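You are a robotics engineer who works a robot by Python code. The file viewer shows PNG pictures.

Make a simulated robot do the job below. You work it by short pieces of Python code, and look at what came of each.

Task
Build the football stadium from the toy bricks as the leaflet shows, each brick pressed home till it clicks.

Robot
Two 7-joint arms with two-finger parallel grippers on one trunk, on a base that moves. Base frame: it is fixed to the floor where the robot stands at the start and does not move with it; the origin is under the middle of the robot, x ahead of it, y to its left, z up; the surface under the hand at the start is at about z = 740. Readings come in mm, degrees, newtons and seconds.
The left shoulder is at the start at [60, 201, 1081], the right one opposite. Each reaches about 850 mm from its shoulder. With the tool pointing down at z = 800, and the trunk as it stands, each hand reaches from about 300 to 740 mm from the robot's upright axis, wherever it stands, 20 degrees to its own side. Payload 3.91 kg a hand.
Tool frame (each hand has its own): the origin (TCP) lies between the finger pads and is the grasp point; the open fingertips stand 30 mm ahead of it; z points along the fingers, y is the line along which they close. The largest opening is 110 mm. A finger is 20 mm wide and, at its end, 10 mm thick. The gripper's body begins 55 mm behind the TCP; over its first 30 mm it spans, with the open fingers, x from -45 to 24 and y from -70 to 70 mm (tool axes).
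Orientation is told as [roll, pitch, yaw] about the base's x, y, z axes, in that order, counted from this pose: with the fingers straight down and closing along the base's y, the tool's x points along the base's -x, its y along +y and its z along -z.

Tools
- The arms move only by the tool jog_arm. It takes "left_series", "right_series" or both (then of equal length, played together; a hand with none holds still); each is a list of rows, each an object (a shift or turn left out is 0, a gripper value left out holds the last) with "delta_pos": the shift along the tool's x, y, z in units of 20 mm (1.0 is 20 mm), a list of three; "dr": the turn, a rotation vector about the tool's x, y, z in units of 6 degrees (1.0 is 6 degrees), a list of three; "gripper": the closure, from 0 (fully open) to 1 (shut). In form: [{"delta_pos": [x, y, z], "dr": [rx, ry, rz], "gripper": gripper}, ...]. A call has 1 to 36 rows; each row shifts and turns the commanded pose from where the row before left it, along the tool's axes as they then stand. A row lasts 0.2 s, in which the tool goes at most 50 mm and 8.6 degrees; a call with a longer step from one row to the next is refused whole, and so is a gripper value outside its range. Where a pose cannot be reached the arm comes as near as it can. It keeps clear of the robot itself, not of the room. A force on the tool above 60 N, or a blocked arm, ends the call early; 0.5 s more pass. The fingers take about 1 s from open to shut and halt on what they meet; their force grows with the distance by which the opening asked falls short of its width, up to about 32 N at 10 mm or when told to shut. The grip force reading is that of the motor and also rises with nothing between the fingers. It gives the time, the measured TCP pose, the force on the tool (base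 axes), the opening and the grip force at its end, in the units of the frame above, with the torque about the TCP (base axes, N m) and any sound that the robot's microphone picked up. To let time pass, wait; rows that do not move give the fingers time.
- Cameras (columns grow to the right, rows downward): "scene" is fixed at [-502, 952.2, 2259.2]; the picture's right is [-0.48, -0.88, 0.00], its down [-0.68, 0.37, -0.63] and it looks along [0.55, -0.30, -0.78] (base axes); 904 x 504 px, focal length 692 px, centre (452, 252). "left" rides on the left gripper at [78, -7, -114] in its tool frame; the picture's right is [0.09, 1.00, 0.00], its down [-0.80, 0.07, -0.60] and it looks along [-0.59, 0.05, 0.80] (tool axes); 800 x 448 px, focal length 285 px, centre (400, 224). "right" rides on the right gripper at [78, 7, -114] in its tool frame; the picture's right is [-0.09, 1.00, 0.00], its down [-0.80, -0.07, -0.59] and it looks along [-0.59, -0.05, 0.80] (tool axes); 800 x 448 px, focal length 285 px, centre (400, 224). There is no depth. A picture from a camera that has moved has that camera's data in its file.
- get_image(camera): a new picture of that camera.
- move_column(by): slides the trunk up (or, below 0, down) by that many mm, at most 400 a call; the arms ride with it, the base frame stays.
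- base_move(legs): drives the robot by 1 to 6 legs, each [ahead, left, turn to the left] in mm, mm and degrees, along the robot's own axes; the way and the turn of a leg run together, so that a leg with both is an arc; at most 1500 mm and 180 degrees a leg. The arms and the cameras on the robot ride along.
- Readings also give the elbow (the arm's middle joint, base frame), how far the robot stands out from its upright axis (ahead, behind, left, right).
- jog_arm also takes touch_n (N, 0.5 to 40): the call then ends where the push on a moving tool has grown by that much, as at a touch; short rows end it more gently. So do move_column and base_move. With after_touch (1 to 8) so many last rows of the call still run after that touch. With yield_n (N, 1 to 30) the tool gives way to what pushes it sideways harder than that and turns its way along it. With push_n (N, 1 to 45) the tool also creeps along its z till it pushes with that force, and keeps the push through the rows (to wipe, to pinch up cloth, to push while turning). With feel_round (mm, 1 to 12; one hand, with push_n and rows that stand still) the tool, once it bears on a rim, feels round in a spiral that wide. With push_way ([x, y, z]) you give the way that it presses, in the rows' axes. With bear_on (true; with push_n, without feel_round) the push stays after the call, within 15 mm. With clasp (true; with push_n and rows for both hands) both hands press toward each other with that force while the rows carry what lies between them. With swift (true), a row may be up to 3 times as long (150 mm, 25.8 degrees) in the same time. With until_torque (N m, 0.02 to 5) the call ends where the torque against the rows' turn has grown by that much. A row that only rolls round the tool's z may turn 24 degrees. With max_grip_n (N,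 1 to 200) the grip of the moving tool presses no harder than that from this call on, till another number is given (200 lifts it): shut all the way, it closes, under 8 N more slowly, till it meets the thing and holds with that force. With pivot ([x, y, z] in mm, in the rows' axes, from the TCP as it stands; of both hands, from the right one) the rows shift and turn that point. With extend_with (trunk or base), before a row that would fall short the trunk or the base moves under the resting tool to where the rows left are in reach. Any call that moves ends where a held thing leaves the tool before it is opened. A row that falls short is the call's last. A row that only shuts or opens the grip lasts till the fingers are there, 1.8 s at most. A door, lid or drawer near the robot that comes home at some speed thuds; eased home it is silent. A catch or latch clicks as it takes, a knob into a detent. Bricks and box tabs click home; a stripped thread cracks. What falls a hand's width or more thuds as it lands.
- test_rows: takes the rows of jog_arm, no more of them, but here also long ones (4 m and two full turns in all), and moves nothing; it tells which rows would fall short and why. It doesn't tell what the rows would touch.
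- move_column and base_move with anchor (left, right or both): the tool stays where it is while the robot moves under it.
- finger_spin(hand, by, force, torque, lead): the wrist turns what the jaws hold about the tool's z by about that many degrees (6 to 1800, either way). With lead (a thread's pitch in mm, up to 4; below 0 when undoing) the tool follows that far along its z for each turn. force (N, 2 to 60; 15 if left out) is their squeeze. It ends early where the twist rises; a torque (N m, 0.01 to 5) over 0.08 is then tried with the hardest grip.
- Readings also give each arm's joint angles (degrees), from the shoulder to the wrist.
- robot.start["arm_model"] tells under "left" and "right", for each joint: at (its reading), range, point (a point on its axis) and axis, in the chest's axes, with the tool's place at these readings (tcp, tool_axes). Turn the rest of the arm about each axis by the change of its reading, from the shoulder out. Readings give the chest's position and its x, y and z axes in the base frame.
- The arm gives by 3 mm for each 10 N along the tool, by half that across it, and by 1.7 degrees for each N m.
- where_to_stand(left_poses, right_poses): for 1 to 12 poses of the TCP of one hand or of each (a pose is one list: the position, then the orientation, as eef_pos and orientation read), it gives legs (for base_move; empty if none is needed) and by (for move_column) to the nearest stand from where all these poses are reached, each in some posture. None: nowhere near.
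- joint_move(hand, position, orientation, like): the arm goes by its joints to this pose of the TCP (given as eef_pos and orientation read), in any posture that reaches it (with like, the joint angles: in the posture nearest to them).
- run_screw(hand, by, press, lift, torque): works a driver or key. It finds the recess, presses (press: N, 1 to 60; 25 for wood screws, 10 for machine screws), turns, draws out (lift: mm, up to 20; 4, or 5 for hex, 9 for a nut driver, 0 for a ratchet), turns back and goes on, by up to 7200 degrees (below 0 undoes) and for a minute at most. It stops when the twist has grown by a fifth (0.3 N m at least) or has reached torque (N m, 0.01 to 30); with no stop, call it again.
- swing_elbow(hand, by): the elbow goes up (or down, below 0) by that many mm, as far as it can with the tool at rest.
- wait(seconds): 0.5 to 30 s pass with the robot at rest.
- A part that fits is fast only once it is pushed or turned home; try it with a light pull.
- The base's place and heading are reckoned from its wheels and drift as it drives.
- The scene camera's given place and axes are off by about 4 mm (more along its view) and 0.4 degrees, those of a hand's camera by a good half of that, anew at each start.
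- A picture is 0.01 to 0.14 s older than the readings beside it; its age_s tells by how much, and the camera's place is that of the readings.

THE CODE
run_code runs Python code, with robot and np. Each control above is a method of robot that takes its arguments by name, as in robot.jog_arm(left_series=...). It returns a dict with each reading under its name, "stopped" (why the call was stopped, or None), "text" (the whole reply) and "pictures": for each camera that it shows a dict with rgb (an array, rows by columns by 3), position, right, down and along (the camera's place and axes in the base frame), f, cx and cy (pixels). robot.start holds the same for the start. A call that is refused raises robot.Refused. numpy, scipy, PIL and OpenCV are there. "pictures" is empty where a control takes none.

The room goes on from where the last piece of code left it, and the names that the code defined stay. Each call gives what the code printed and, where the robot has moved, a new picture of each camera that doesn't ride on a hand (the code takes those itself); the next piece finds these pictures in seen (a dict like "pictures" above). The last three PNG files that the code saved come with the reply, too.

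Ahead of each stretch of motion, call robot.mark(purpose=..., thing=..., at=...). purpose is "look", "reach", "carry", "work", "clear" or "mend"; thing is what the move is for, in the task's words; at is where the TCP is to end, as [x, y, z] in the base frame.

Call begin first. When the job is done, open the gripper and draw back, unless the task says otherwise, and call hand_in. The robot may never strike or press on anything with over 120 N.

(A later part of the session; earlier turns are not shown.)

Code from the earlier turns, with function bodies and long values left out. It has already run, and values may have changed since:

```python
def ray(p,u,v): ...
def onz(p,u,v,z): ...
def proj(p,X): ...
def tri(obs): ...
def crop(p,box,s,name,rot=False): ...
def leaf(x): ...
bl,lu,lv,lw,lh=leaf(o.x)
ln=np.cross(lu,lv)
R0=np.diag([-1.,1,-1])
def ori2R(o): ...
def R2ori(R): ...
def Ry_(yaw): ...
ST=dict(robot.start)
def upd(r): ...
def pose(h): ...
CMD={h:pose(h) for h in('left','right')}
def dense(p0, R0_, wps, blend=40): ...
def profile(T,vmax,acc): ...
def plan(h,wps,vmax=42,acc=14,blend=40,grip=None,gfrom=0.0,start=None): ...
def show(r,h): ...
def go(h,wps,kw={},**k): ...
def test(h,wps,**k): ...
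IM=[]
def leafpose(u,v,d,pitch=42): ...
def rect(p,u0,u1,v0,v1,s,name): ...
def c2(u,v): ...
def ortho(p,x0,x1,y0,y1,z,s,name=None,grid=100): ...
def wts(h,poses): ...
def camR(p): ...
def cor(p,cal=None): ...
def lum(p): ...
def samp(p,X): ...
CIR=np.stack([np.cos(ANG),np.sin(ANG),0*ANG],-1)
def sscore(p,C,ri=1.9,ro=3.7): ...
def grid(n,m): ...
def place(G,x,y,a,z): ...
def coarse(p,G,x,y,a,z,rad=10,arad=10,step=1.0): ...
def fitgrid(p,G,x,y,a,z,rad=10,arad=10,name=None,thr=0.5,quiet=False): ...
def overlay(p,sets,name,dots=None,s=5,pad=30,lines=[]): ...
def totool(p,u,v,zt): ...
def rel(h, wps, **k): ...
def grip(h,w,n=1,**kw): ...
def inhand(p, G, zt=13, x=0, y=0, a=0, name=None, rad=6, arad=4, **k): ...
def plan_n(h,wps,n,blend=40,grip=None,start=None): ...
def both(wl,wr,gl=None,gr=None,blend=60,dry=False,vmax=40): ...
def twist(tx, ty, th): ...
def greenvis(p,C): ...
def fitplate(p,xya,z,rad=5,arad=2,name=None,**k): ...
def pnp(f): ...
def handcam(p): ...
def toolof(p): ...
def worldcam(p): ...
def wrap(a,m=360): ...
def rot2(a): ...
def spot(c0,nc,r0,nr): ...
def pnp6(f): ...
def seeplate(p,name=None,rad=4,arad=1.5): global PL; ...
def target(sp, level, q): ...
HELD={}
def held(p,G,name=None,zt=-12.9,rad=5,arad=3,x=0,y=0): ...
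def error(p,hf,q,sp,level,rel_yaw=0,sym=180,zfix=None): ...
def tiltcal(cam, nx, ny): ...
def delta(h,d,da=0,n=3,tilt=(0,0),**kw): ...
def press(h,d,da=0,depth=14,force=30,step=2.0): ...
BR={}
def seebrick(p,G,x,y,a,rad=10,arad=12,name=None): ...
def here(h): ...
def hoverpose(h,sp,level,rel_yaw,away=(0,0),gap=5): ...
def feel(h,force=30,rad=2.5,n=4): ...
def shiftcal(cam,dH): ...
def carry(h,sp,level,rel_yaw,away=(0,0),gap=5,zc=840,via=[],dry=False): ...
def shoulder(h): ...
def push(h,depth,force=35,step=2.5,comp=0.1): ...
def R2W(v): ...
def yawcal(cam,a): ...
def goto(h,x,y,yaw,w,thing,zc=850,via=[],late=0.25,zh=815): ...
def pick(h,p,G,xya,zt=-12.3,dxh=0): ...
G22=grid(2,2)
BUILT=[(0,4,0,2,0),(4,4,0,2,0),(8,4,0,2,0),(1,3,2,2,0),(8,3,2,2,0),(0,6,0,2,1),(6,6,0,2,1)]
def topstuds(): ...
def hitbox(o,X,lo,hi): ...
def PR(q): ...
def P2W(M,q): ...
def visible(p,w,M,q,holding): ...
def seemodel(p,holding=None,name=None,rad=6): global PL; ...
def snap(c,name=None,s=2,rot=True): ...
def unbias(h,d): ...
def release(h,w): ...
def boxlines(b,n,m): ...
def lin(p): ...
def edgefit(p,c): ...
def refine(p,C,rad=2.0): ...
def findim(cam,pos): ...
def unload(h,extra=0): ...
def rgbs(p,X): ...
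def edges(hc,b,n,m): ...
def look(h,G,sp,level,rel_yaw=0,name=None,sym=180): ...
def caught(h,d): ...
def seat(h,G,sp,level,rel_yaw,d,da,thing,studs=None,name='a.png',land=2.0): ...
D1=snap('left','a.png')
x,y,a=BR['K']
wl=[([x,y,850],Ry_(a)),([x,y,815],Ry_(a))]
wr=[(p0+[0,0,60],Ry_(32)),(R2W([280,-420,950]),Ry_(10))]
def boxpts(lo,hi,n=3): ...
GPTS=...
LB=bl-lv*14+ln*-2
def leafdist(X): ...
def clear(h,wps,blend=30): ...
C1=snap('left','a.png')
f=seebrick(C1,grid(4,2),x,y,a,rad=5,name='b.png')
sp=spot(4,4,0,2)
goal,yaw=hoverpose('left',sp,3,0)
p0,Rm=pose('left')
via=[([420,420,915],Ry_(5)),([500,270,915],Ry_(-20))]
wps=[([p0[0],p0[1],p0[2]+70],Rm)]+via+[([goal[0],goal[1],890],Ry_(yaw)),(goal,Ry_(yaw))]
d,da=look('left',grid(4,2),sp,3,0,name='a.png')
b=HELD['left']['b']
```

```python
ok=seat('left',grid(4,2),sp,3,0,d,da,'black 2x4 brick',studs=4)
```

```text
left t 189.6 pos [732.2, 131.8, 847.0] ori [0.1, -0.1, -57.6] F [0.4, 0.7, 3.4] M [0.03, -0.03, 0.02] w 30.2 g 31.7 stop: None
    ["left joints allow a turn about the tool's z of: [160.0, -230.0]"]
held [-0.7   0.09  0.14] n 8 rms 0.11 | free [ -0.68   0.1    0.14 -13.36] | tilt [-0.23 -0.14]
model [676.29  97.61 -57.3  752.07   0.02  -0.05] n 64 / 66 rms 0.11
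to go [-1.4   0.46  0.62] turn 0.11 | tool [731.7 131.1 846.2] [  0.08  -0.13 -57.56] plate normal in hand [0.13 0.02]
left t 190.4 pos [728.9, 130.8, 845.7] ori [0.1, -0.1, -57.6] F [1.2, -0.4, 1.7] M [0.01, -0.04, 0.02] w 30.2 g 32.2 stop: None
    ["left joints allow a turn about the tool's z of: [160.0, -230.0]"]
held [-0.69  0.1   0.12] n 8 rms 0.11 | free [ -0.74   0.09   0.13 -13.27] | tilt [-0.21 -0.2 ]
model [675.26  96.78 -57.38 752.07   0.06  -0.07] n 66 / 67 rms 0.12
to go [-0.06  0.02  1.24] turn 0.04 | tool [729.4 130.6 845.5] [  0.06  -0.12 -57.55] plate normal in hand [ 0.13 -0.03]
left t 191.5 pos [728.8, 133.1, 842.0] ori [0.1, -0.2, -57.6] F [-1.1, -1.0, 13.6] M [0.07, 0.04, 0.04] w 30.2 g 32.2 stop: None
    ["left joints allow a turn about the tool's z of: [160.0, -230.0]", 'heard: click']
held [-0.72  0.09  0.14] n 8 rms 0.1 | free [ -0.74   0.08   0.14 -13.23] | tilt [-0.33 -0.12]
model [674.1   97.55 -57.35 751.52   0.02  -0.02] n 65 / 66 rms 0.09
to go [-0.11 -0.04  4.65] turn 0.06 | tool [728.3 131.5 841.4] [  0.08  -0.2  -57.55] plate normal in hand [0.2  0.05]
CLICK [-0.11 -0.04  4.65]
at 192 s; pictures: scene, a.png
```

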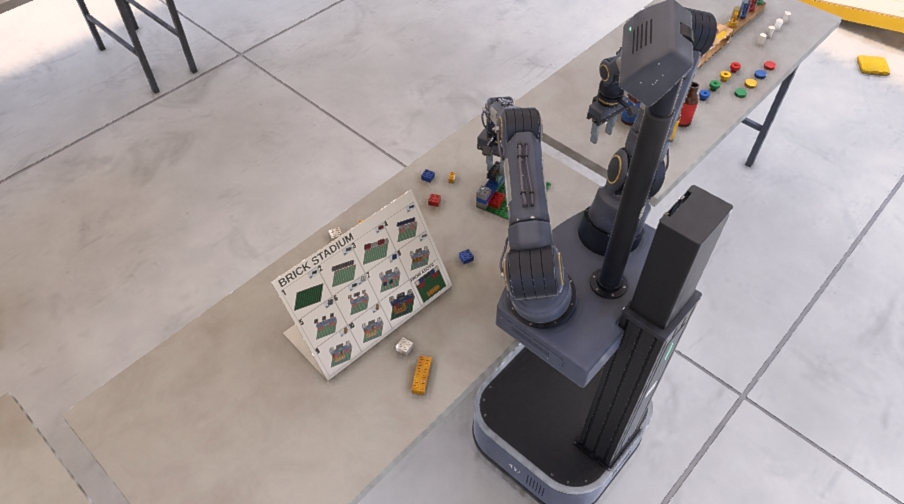

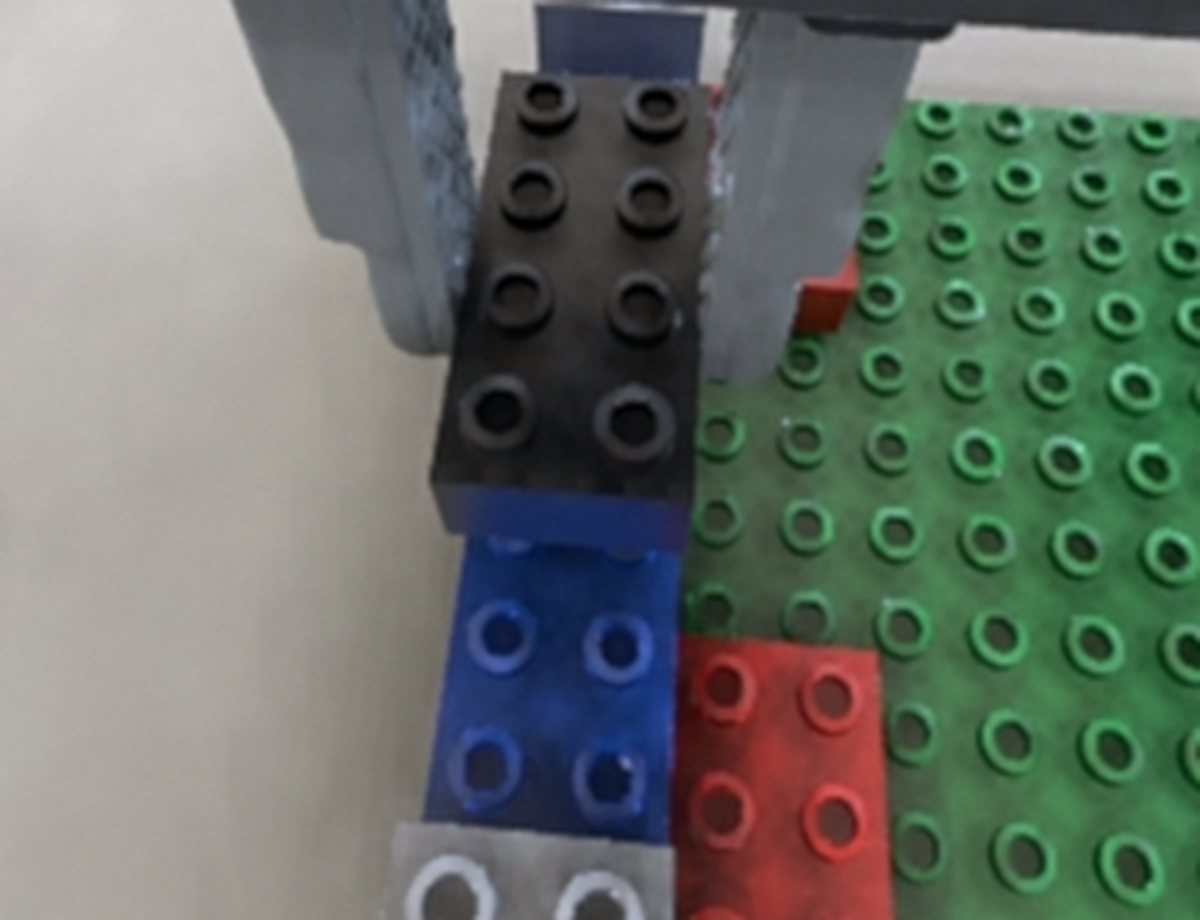

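```python
BUILT.append((4,4,0,2,3))
def travel(h,wps,purpose,thing,at,w=None,blend=60,late=0.2,minc=25):
    CMD[h]=pose(h); rows,_=plan(h,wps,blend=blend,vmax=40,acc=11); t=robot.test_rows(**{h+'_series':rows[:36]})['text']
    if clear(h,wps,blend)<minc or 'every row is in reach' not in t: print('NOT RUN',t); return None
    robot.mark(purpose=purpose,thing=thing,at=[float(v) for v in at])
    r=rel(h,wps,blend=blend,vmax=40,acc=11,grip=w,gfrom=late); print('elbow',ST[h+'_elbow']); return r
robot.mark(purpose='clear',thing='black 2x4 brick',at=[728.,132.,900.])
r=release('left',52); p0,Rm=pose('left')
x,y,a=BR['W1']
wps=[(p0+[0,0,62],Rm),([500,270,915],Ry_(-20)),([420,420,915],Ry_(5)),([x,y,875],Ry_(a)),([x,y,815],Ry_(a))]
r=travel('left',wps,'reach','white 2x2 brick',[x,y,777])
if r: C1=snap('left','a.png'); f=seebrick(C1,G22,x,y,a,rad=6,name='b.png'); clear('left',[([x,y,777],Ry_(a))])
```

```text
left t 192.4 pos [727.5, 132.4, 840.7] ori [0.1, -0.2, -57.6] F [0.4, 0.9, -0.3] M [-0.02, 0.0, 0.0] w 52.1 g 0.1 stop: None
    ["left joints allow a turn about the tool's z of: [160.0, -230.0]"]
leaflet clearance 14.0 at [356. 623. 815.]
NOT RUN every row is in reach
at 192 s; pictures: scene
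```

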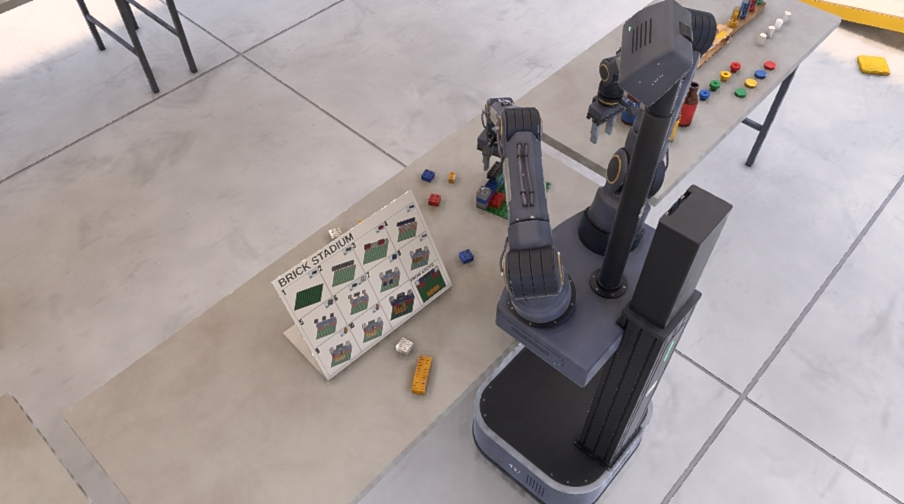

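```python
w=worldcam(D1); e1=onz(w,800-297/2,448-526/2,744); e2=onz(w,800-1095/2,448-503/2,744); print(e1,e2,(e1-LB)@ln,(e2-LB)@ln,(e2-LB)@lu)
GBASE=np.vstack([boxpts([-12,-40,-30],[12,40,-10]),boxpts([-12,-55,-10],[12,55,55]),boxpts([-28,-75,55],[48,75,130],4),boxpts([-110,-30,88],[-50,30,145])]+[CIR*52+[0,0,z] for z in(150,205,255)])
GPTS=np.vstack([GBASE,boxpts([-17,-17,-38],[17,17,-15])])
clear('left',wps+[([x,y,777],Ry_(a))],60)
for pts,n in((GBASE[:54],'fingers'),(GBASE[54:118],'body'),(GBASE[118:],'rest')): print(n,leafdist(np.array([x,y,777])+pts@(Ry_(a)@R0).T))
```

```text
[363.20426921 832.52480603 744.        ] [470.50961378 421.71125356 744.        ] -8.858010983431987 -8.05094802906365 417.56244943540906
leaflet clearance 28.0 at [356. 623. 777.]
fingers 27.55919221904441
body 28.832087605028928
rest 86.81258597236506
at 192 s; pictures: none, as the robot has not moved
```

```python
r=travel('left',wps,'reach','white 2x2 brick',[x,y,777])
if r: C1=snap('left','a.png'); f=seebrick(C1,G22,x,y,a,rad=6,name='b.png')
```

```text
leaflet clearance 42.0 at [356. 623. 815.]
left t 198.2 pos [355.4, 623.4, 815.0] ori [0.0, 0.2, 29.6] F [0.5, 0.4, 0.2] M [0.0, -0.02, 0.02] w 52.1 g 0.1 stop: None
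    ["left joints allow a turn about the tool's z of: [200.0, -270.0]"]
elbow [333.6, 568.3, 1322.4]
fit [357.07 622.04  29.94] z 764.8 n 4 / 4 rms 0.08 sc 0.78 | free [356.76 621.83  29.94 765.61] 0.06
at 198 s; pictures: scene, a.png, b.png
```

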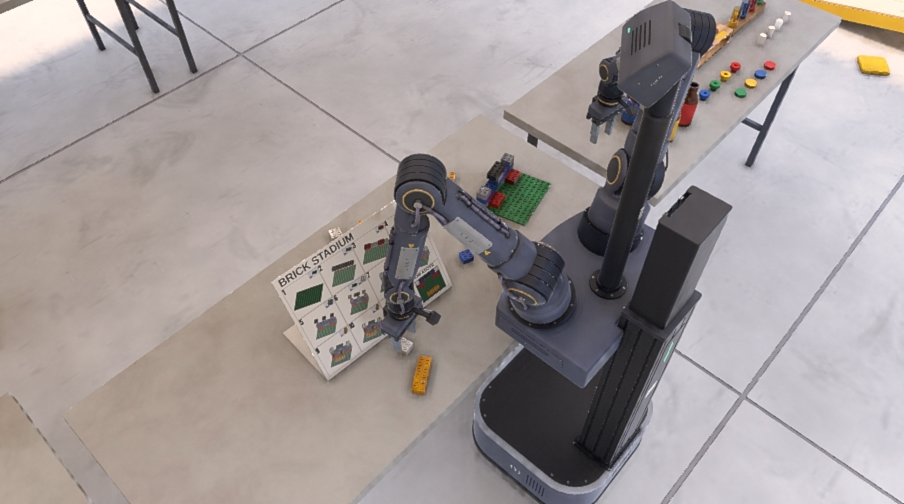

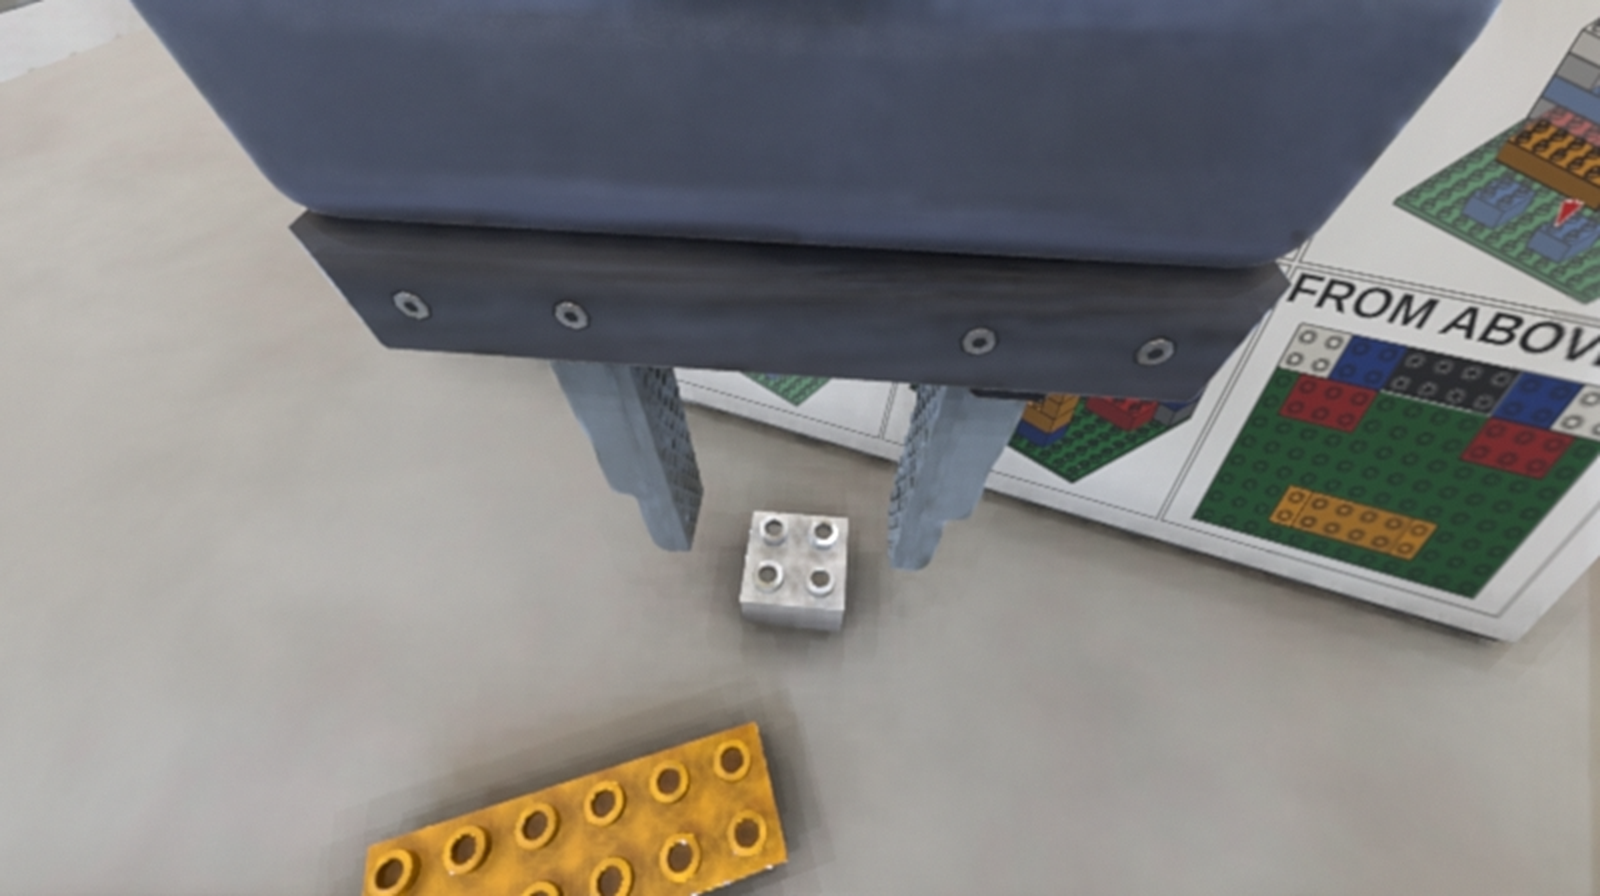

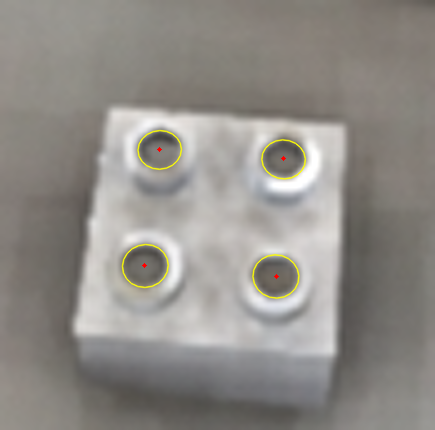

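```python
hf=pick('left',C1,G22,f['xya'],zt=-12.8)
if 28<ST['left_width']<33:
    sp=spot(0,2,0,2); goal,yaw=hoverpose('left',sp,3,0); p0,Rm=pose('left')
    wps=[(p0+[-5,0,85],Rm),([420,420,915],Ry_(5)),([510,275,915],Ry_(-20)),([goal[0],goal[1],895],Ry_(yaw)),(goal,Ry_(yaw))]
    r=travel('left',wps,'carry','white 2x2 brick',goal-[0,0,9],minc=20)
    if r:
        d,da=look('left',G22,sp,3,0,name='a.png')
        b=HELD['left']['b']; overlay(handcam(IM[-1]),[place(G22,*b)],'c.png',HELD['left']['uv'],s=7,lines=boxlines(b,2,2))
```

```text
fit [357.07 622.04  29.94] z 764.8 n 4 / 4 rms 0.08 sc 0.78 | free [356.76 621.83  29.94 765.61] 0.06
left t 200.4 pos [356.1, 623.1, 776.6] ori [0.0, 0.0, 30.3] F [0.6, 0.3, 0.6] M [0.05, 0.01, 0.04] w 30.2 g 32.4 stop: None
    ["left joints allow a turn about the tool's z of: [210.0, -270.0]"]
held [ 0.46  0.05 -0.54] n 4 rms 0.08 | free [  0.39   0.05  -0.54 -12.68] | tilt [0.78 0.29]
leaflet clearance 27.0 at [356. 623. 777.]
left t 205.3 pos [683.9, 196.7, 853.1] ori [0.2, 0.0, -56.7] F [0.1, 0.0, 0.4] M [-0.01, -0.01, 0.0] w 30.2 g 32.0 stop: None
    ["left joints allow a turn about the tool's z of: [170.0, -240.0]"]
elbow [459.3, 272.4, 1270.4]
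held [ 0.42  0.04 -0.33] n 4 rms 0.04 | free [  0.46   0.04  -0.33 -12.74] | tilt [ 0.3  -0.35]
   z studs -12.74 z edges -9.71 [(0.5, 246.0), (0.4, 78.0), (0.0, 218.0)] False
model [674.85  98.15 -57.34 751.01   0.06  -0.12] n 34 / 36 rms 0.06
to go [ 0.91  4.27 -7.46] turn -0.34 | tool [684.2 196.  852.6] [  0.17   0.   -56.67] plate normal in hand [-0.02  0.04]
at 205 s; pictures: scene, a.png, c.png
```

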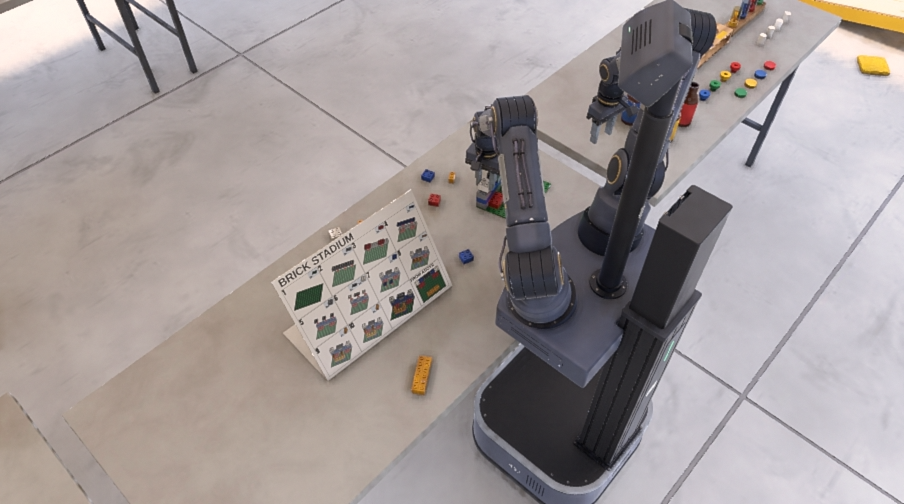

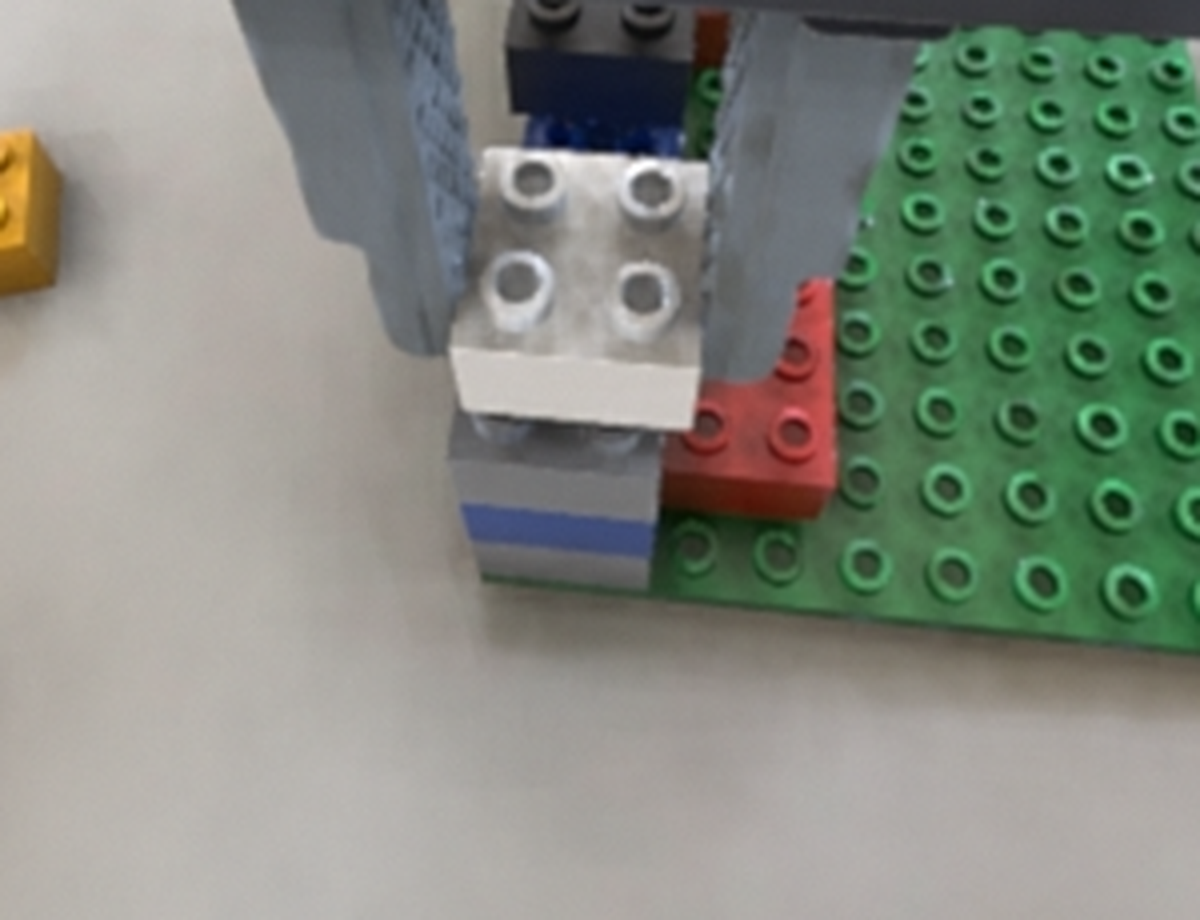

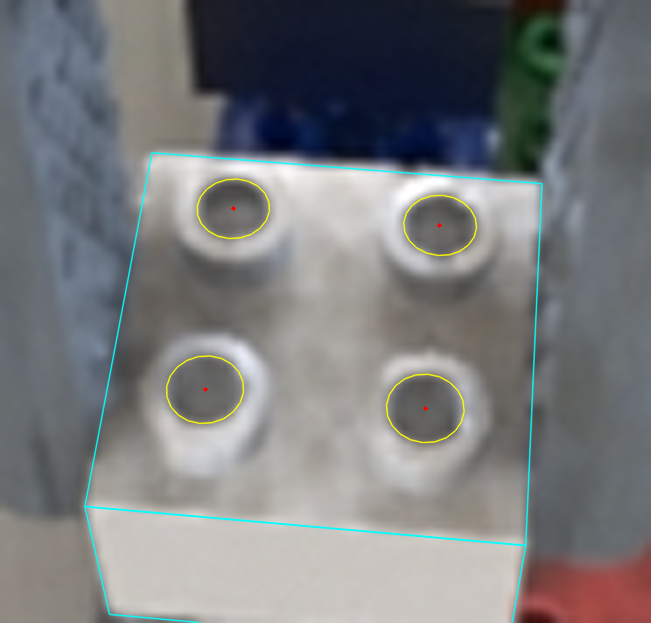

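```python
edges0=edges
def edges(hc,b,n,m):
    e=edges0(hc,b,n,m)
    return e if max(e[0][1],e[2][1])<125 and hc['cam']=='right' else [(a,0*g) for a,g in e]
ok=seat('left',G22,sp,3,0,d,da,'white 2x2 brick')
```

```text
left t 206.3 pos [684.3, 201.3, 847.7] ori [0.2, 0.0, -57.2] F [-1.0, -0.8, -0.9] M [0.0, 0.03, 0.01] w 30.2 g 32.6 stop: None
    ["left joints allow a turn about the tool's z of: [170.0, -240.0]"]
held [ 0.4   0.02 -0.45] n 4 rms 0.05 | free [  0.37   0.01  -0.45 -12.64] | tilt [ 0.4  -0.39]
   z studs -12.64 z edges -9.79 [(0.5, 0.0), (0.5, 0.0), (0.05, 0.0)] False
model [674.43  97.31 -57.35 751.44   0.01  -0.13] n 32 / 34 rms 0.06
to go [-0.36 -1.   -1.85] turn 0.28 | tool [685.1 200.4 847.3] [  0.16   0.02 -57.19] plate normal in hand [-0.09  0.04]
left t 207.0 pos [685.1, 200.5, 844.3] ori [0.2, -0.1, -57.2] F [-0.8, 0.6, 1.4] M [-0.02, 0.01, -0.02] w 30.2 g 32.0 stop: None
    ["left joints allow a turn about the tool's z of: [170.0, -240.0]"]
held [ 0.4   0.02 -0.3 ] n 4 rms 0.03 | free [  0.4    0.02  -0.3  -12.65] | tilt [ 0.2  -0.33]
   z studs -12.65 z edges -9.97 [(0.45, 0.0), (0.45, 0.0), (0.05, 0.0)] False
model [674.81  97.59 -57.34 751.9   -0.07  -0.15] n 33 / 34 rms 0.07
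to go [-0.33  0.29  1.04] turn 0.11 | tool [685.3 199.6 844.7] [  0.17  -0.11 -57.15] plate normal in hand [-0.04  0.07]
left t 208.1 pos [685.4, 200.7, 841.4] ori [0.2, -0.3, -57.3] F [1.2, -0.2, 15.7] M [-0.06, 0.08, -0.05] w 30.2 g 31.8 stop: None
    ["left joints allow a turn about the tool's z of: [170.0, -240.0]", 'heard: click']
held [ 0.39  0.02 -0.29] n 4 rms 0.05 | free [  0.44   0.03  -0.29 -12.7 ] | tilt [ 0.43 -0.5 ]
   z studs -12.7 z edges -10.38 [(0.45, 0.0), (0.45, 0.0), (0.15, 0.0)] False
model [674.97  97.55 -57.41 752.17  -0.06  -0.13] n 32 / 33 rms 0.07
to go [-0.34  0.16  4.47] turn 0.16 | tool [685.5 199.7 841.6] [  0.25  -0.29 -57.28] plate normal in hand [0.17 0.17]
CLICK [-0.34  0.16  4.47]
at 208 s; pictures: scene, a.png
```

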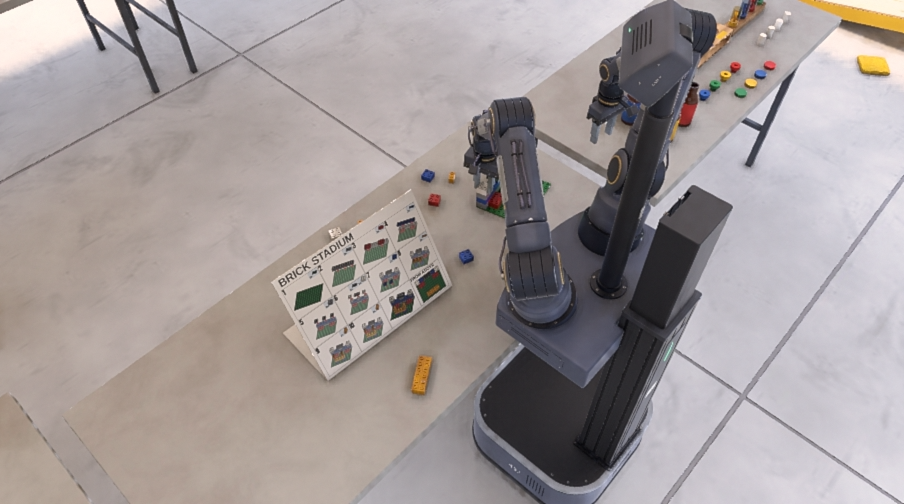

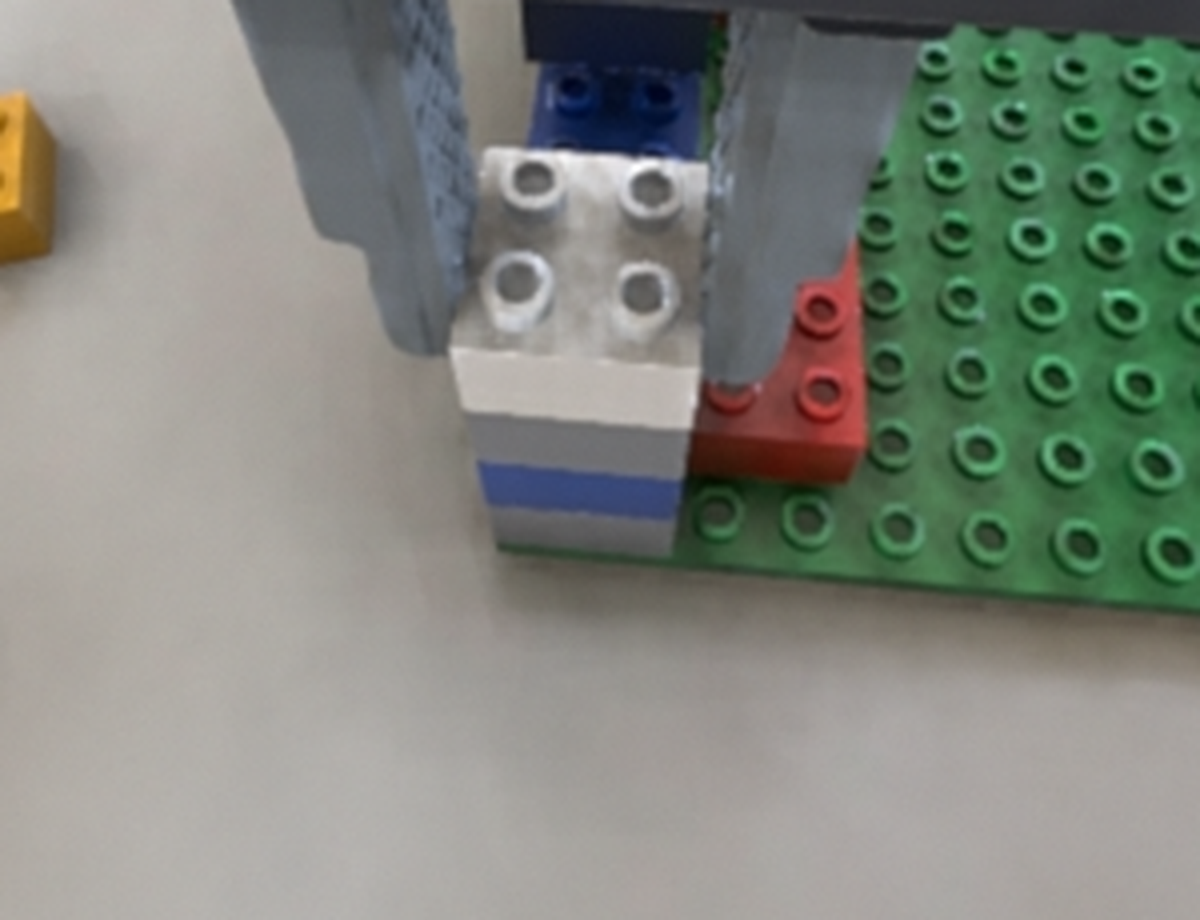

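```python
BUILT.append((0,2,0,2,3))
robot.mark(purpose='clear',thing='white 2x2 brick',at=[700.,300.,900.])
r=release('left',52); p0,Rm=pose('left')
r=travel('left',[(p0+[0,0,62],Rm),([715,330,900],Ry_(-35))],'clear','white 2x2 brick',[715,330,900],blend=35)
robot.mark(purpose='reach',thing='white 2x2 brick',at=[783.,629.,777.])
r=upd(robot.base_move(legs=[[62.,0,0]])); show(r,'left'); print(ST['robot x, y, heading'],ST['right_eef_pos'],ST['left_elbow'])
x,y,a=BR['W2']
wps=[([x,y,880],Ry_(a)),([x,y,820],Ry_(a))]
CMD['left']=pose('left'); test('left',wps+[([x,y,775],Ry_(a))]); clear('left',wps+[([x,y,775],Ry_(a))])
```

```text
left t 209.0 pos [686.9, 201.7, 840.4] ori [0.1, -0.2, -57.3] F [0.8, 0.2, 0.0] M [0.0, 0.03, 0.0] w 52.5 g 0.0 stop: None
    ["left joints allow a turn about the tool's z of: [160.0, -240.0]"]
leaflet clearance 50.0 at [715. 330. 900.]
left t 211.3 pos [712.8, 328.9, 902.1] ori [0.1, 0.0, -35.0] F [-0.1, -0.6, 0.0] M [0.02, 0.0, 0.01] w 52.5 g 0.0 stop: None
    ["left joints allow a turn about the tool's z of: [170.0, -240.0]"]
elbow [459.0, 339.5, 1293.5]
left t 212.8 pos [768.8, 350.2, 901.6] ori [0.1, 0.0, -35.0] F [-0.6, 0.7, 0.5] M [0.01, -0.02, -0.01] w 52.5 g 0.0 stop: None
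[267.0, 186.8, 19.4] [666.8, -121.9, 949.3] [515.7, 360.9, 1293.6]
12 every row is in reach
leaflet clearance 54.0 at [773. 428. 896.]
at 213 s; pictures: scene
```

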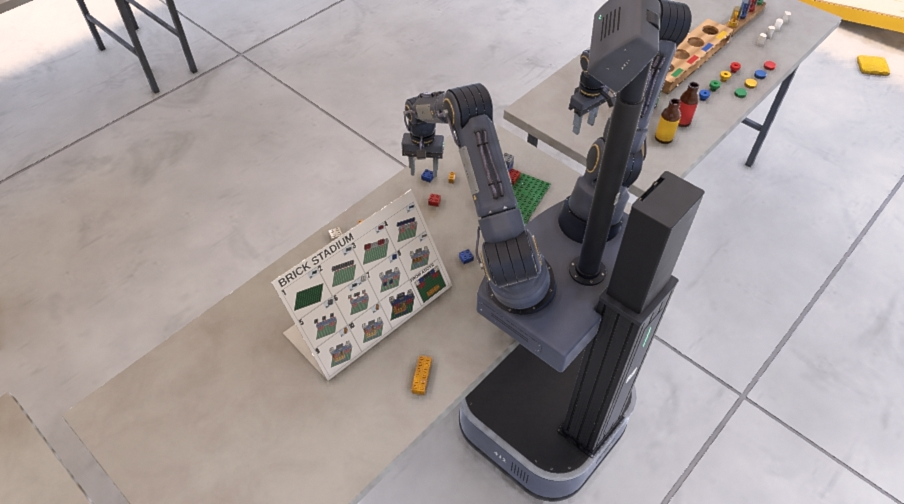

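```python
def armclear(h,dz=0):
    e=np.array(ST[h+'_elbow']); p,Rm=pose(h); wr=p-Rm[:,2]*205+[0,0,dz]; sh=np.r_[shoulder(h),ST['chest position'][2]]; e=e+[0,0,dz*0.6]
    t=np.linspace(0,1,30)[:,None]; print('forearm axis to leaflet',leafdist(e+(wr-e)*t).round(0),'upper arm',leafdist(sh+(e-sh)*t).round(0))
r=travel('left',wps,'reach','white 2x2 brick',[x,y,777],blend=40)
armclear('left'); armclear('left',-43)
C1=snap('left','a.png'); f=seebrick(C1,G22,x,y,a,rad=8,name='b.png')
```

```text
leaflet clearance 54.0 at [773. 431. 895.]
left t 215.5 pos [781.3, 629.4, 820.0] ori [0.2, 0.1, -3.7] F [0.1, -0.3, 0.6] M [0.0, -0.01, -0.01] w 52.5 g 0.0 stop: None
    ["left joints allow a turn about the tool's z of: [160.0, -220.0]"]
elbow [549.6, 504.3, 1198.0]
forearm axis to leaflet 128.0 upper arm 186.0
forearm axis to leaflet 101.0 upper arm 163.0
fit [783.44 629.21  -4.2 ] z 764.8 n 4 / 4 rms 0.08 sc 0.81 | free [783.02 629.2   -4.2  765.69] 0.04
at 216 s; pictures: scene, a.png, b.png
```

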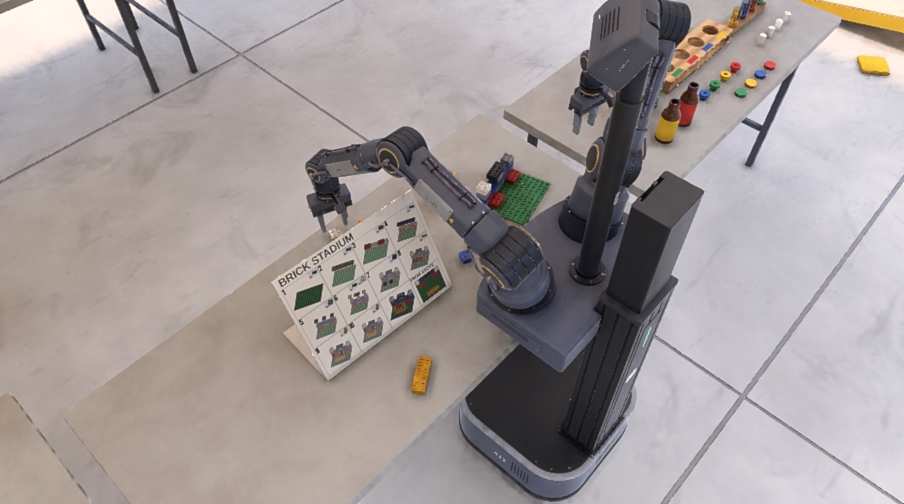

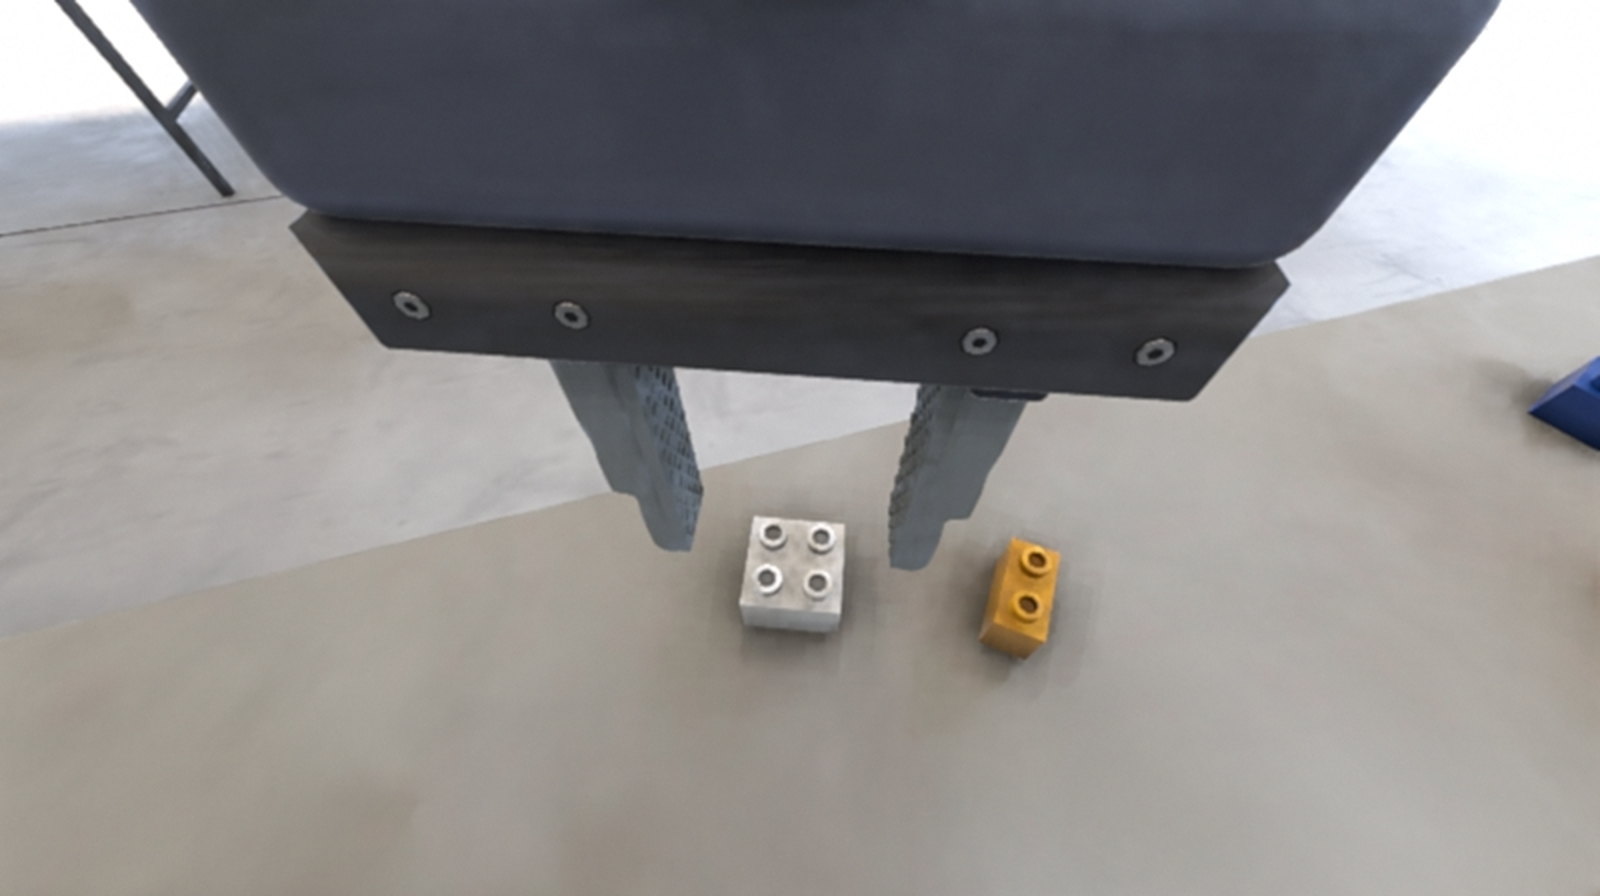

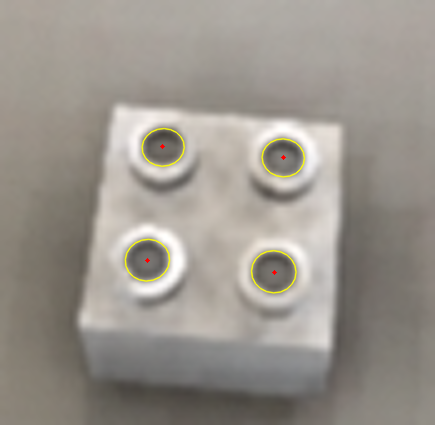

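```python
BR['y4']=seebrick(C1,grid(2,1),776,554,-22,rad=6)['xya']
hf=pick('left',C1,G22,f['xya'],zt=-12.8); armclear('left')
if 28<ST['left_width']<33:
    sp=spot(10,2,0,2); goal,yaw=hoverpose('left',sp,3,0); p0,Rm=pose('left')
    wps=[(p0+[0,0,100],Rm),([800,400,900],Ry_(-25)),([goal[0],goal[1],898],Ry_(yaw)),(goal,Ry_(yaw))]
    r=travel('left',wps,'carry','white 2x2 brick',goal-[0,0,9],blend=40)
    if r:
        d,da=look('left',G22,sp,3,0,name='b.png')
        if np.hypot(*d[:2])<7: ok=seat('left',G22,sp,3,0,d,da,'white 2x2 brick')
```

```text
fit [776.75 554.13 -21.73] z 764.8 n 2 / 2 rms 0.04 sc 0.81 | free [776.37 554.51 -21.77 765.69] 0.0
fit [783.44 629.21  -4.2 ] z 764.8 n 4 / 4 rms 0.08 sc 0.8 | free [783.02 629.2   -4.2  765.69] 0.04
left t 217.6 pos [785.7, 628.8, 779.3] ori [-0.2, 0.0, -4.3] F [0.0, -0.4, -0.1] M [0.02, 0.0, 0.01] w 30.2 g 32.2 stop: None
    ["left joints allow a turn about the tool's z of: [160.0, -220.0]"]
held [-1.76 -0.08  0.  ] n 4 rms 0.12 | free [ -1.12  -0.02   0.01 -13.88] | tilt [0.04 0.22]
forearm axis to leaflet 106.0 upper arm 158.0
leaflet clearance 77.0 at [797. 452. 895.]
left t 222.9 pos [774.9, 64.8, 850.2] ori [0.0, -0.3, -57.0] F [-0.1, -0.4, 0.5] M [-0.02, -0.01, 0.01] w 30.4 g 32.2 stop: None
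    ["left joints allow a turn about the tool's z of: [160.0, -210.0]"]
elbow [528.7, 216.8, 1177.1]
held [-1.16  0.01 -0.17] n 4 rms 0.1 | free [ -1.17   0.01  -0.17 -13.85] | tilt [-0.23 -1.28]
   z studs -13.85 z edges -12.24 [(0.25, 0.0), (0.6, 0.0), (0.15, 0.0)] False
model [675.39  98.64 -57.52 752.03  -0.02  -0.04] n 41 / 44 rms 0.11
to go [-2.33  0.62 -3.38] turn -0.37 | tool [775.2  64.1 850.6] [ -0.02  -0.3  -56.98] plate normal in hand [ 0.26 -0.04]
left t 223.7 pos [771.2, 64.0, 849.5] ori [0.0, -0.2, -57.5] F [0.2, 0.8, 0.2] M [0.0, 0.02, 0.0] w 30.4 g 32.5 stop: None
    ["left joints allow a turn about the tool's z of: [160.0, -210.0]"]
held [-1.18 -0.   -0.23] n 4 rms 0.06 | free [ -1.17  -0.    -0.23 -13.82] | tilt [ 0.01 -0.72]
   z studs -13.82 z edges -12.21 [(0.25, 0.0), (0.6, 0.0), (0.15, 0.0)] False
model [674.84  97.86 -57.53 751.01  -0.02  -0.04] n 43 / 46 rms 0.11
to go [ 0.7   0.11 -3.52] turn 0.2 | tool [771.6  63.7 849.7] [ -0.05  -0.18 -57.5 ] plate normal in hand [ 0.14 -0.07]
left t 224.5 pos [772.9, 64.8, 845.2] ori [-0.1, -0.1, -57.4] F [-0.8, 1.3, 2.0] M [0.02, 0.02, 0.06] w 30.4 g 32.1 stop: None
    ["left joints allow a turn about the tool's z of: [160.0, -210.0]"]
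held [-1.19  0.   -0.28] n 4 rms 0.07 | free [ -1.16   0.01  -0.28 -13.85] | tilt [-0.23 -0.91]
   z studs -13.85 z edges -12.42 [(0.2, 0.0), (0.7, 0.0), (0.15, 0.0)] False
model [674.81  97.96 -57.38 750.97   0.05   0.07] n 44 / 46 rms 0.09
to go [0.02 0.08 0.42] turn 0.34 | tool [772.5  64.  845.5] [ -0.09  -0.12 -57.44] plate normal in hand [ 0.2  -0.06]
left t 225.7 pos [773.8, 64.5, 843.0] ori [0.0, -0.2, -57.4] F [-4.0, 2.9, 16.4] M [0.09, 0.08, 0.02] w 30.4 g 31.5 stop: None
    ["left joints allow a turn about the tool's z of: [160.0, -210.0]", 'heard: click']
held [-1.19 -0.   -0.25] n 4 rms 0.06 | free [ -1.22  -0.01  -0.25 -13.73] | tilt [-0.19 -0.7 ]
   z studs -13.73 z edges -12.48 [(0.2, 0.0), (-0.1, 0.0), (0.2, 0.0)] False
model [674.6   98.08 -57.4  751.47   0.01   0.02] n 43 / 45 rms 0.1
to go [-0.02  0.1   4.23] turn 0.23 | tool [772.2  64.2 842.3] [ -0.01  -0.23 -57.39] plate normal in hand [0.24 0.01]
CLICK [-0.02  0.1   4.23]
at 226 s; pictures: scene, b.png, a.png
```

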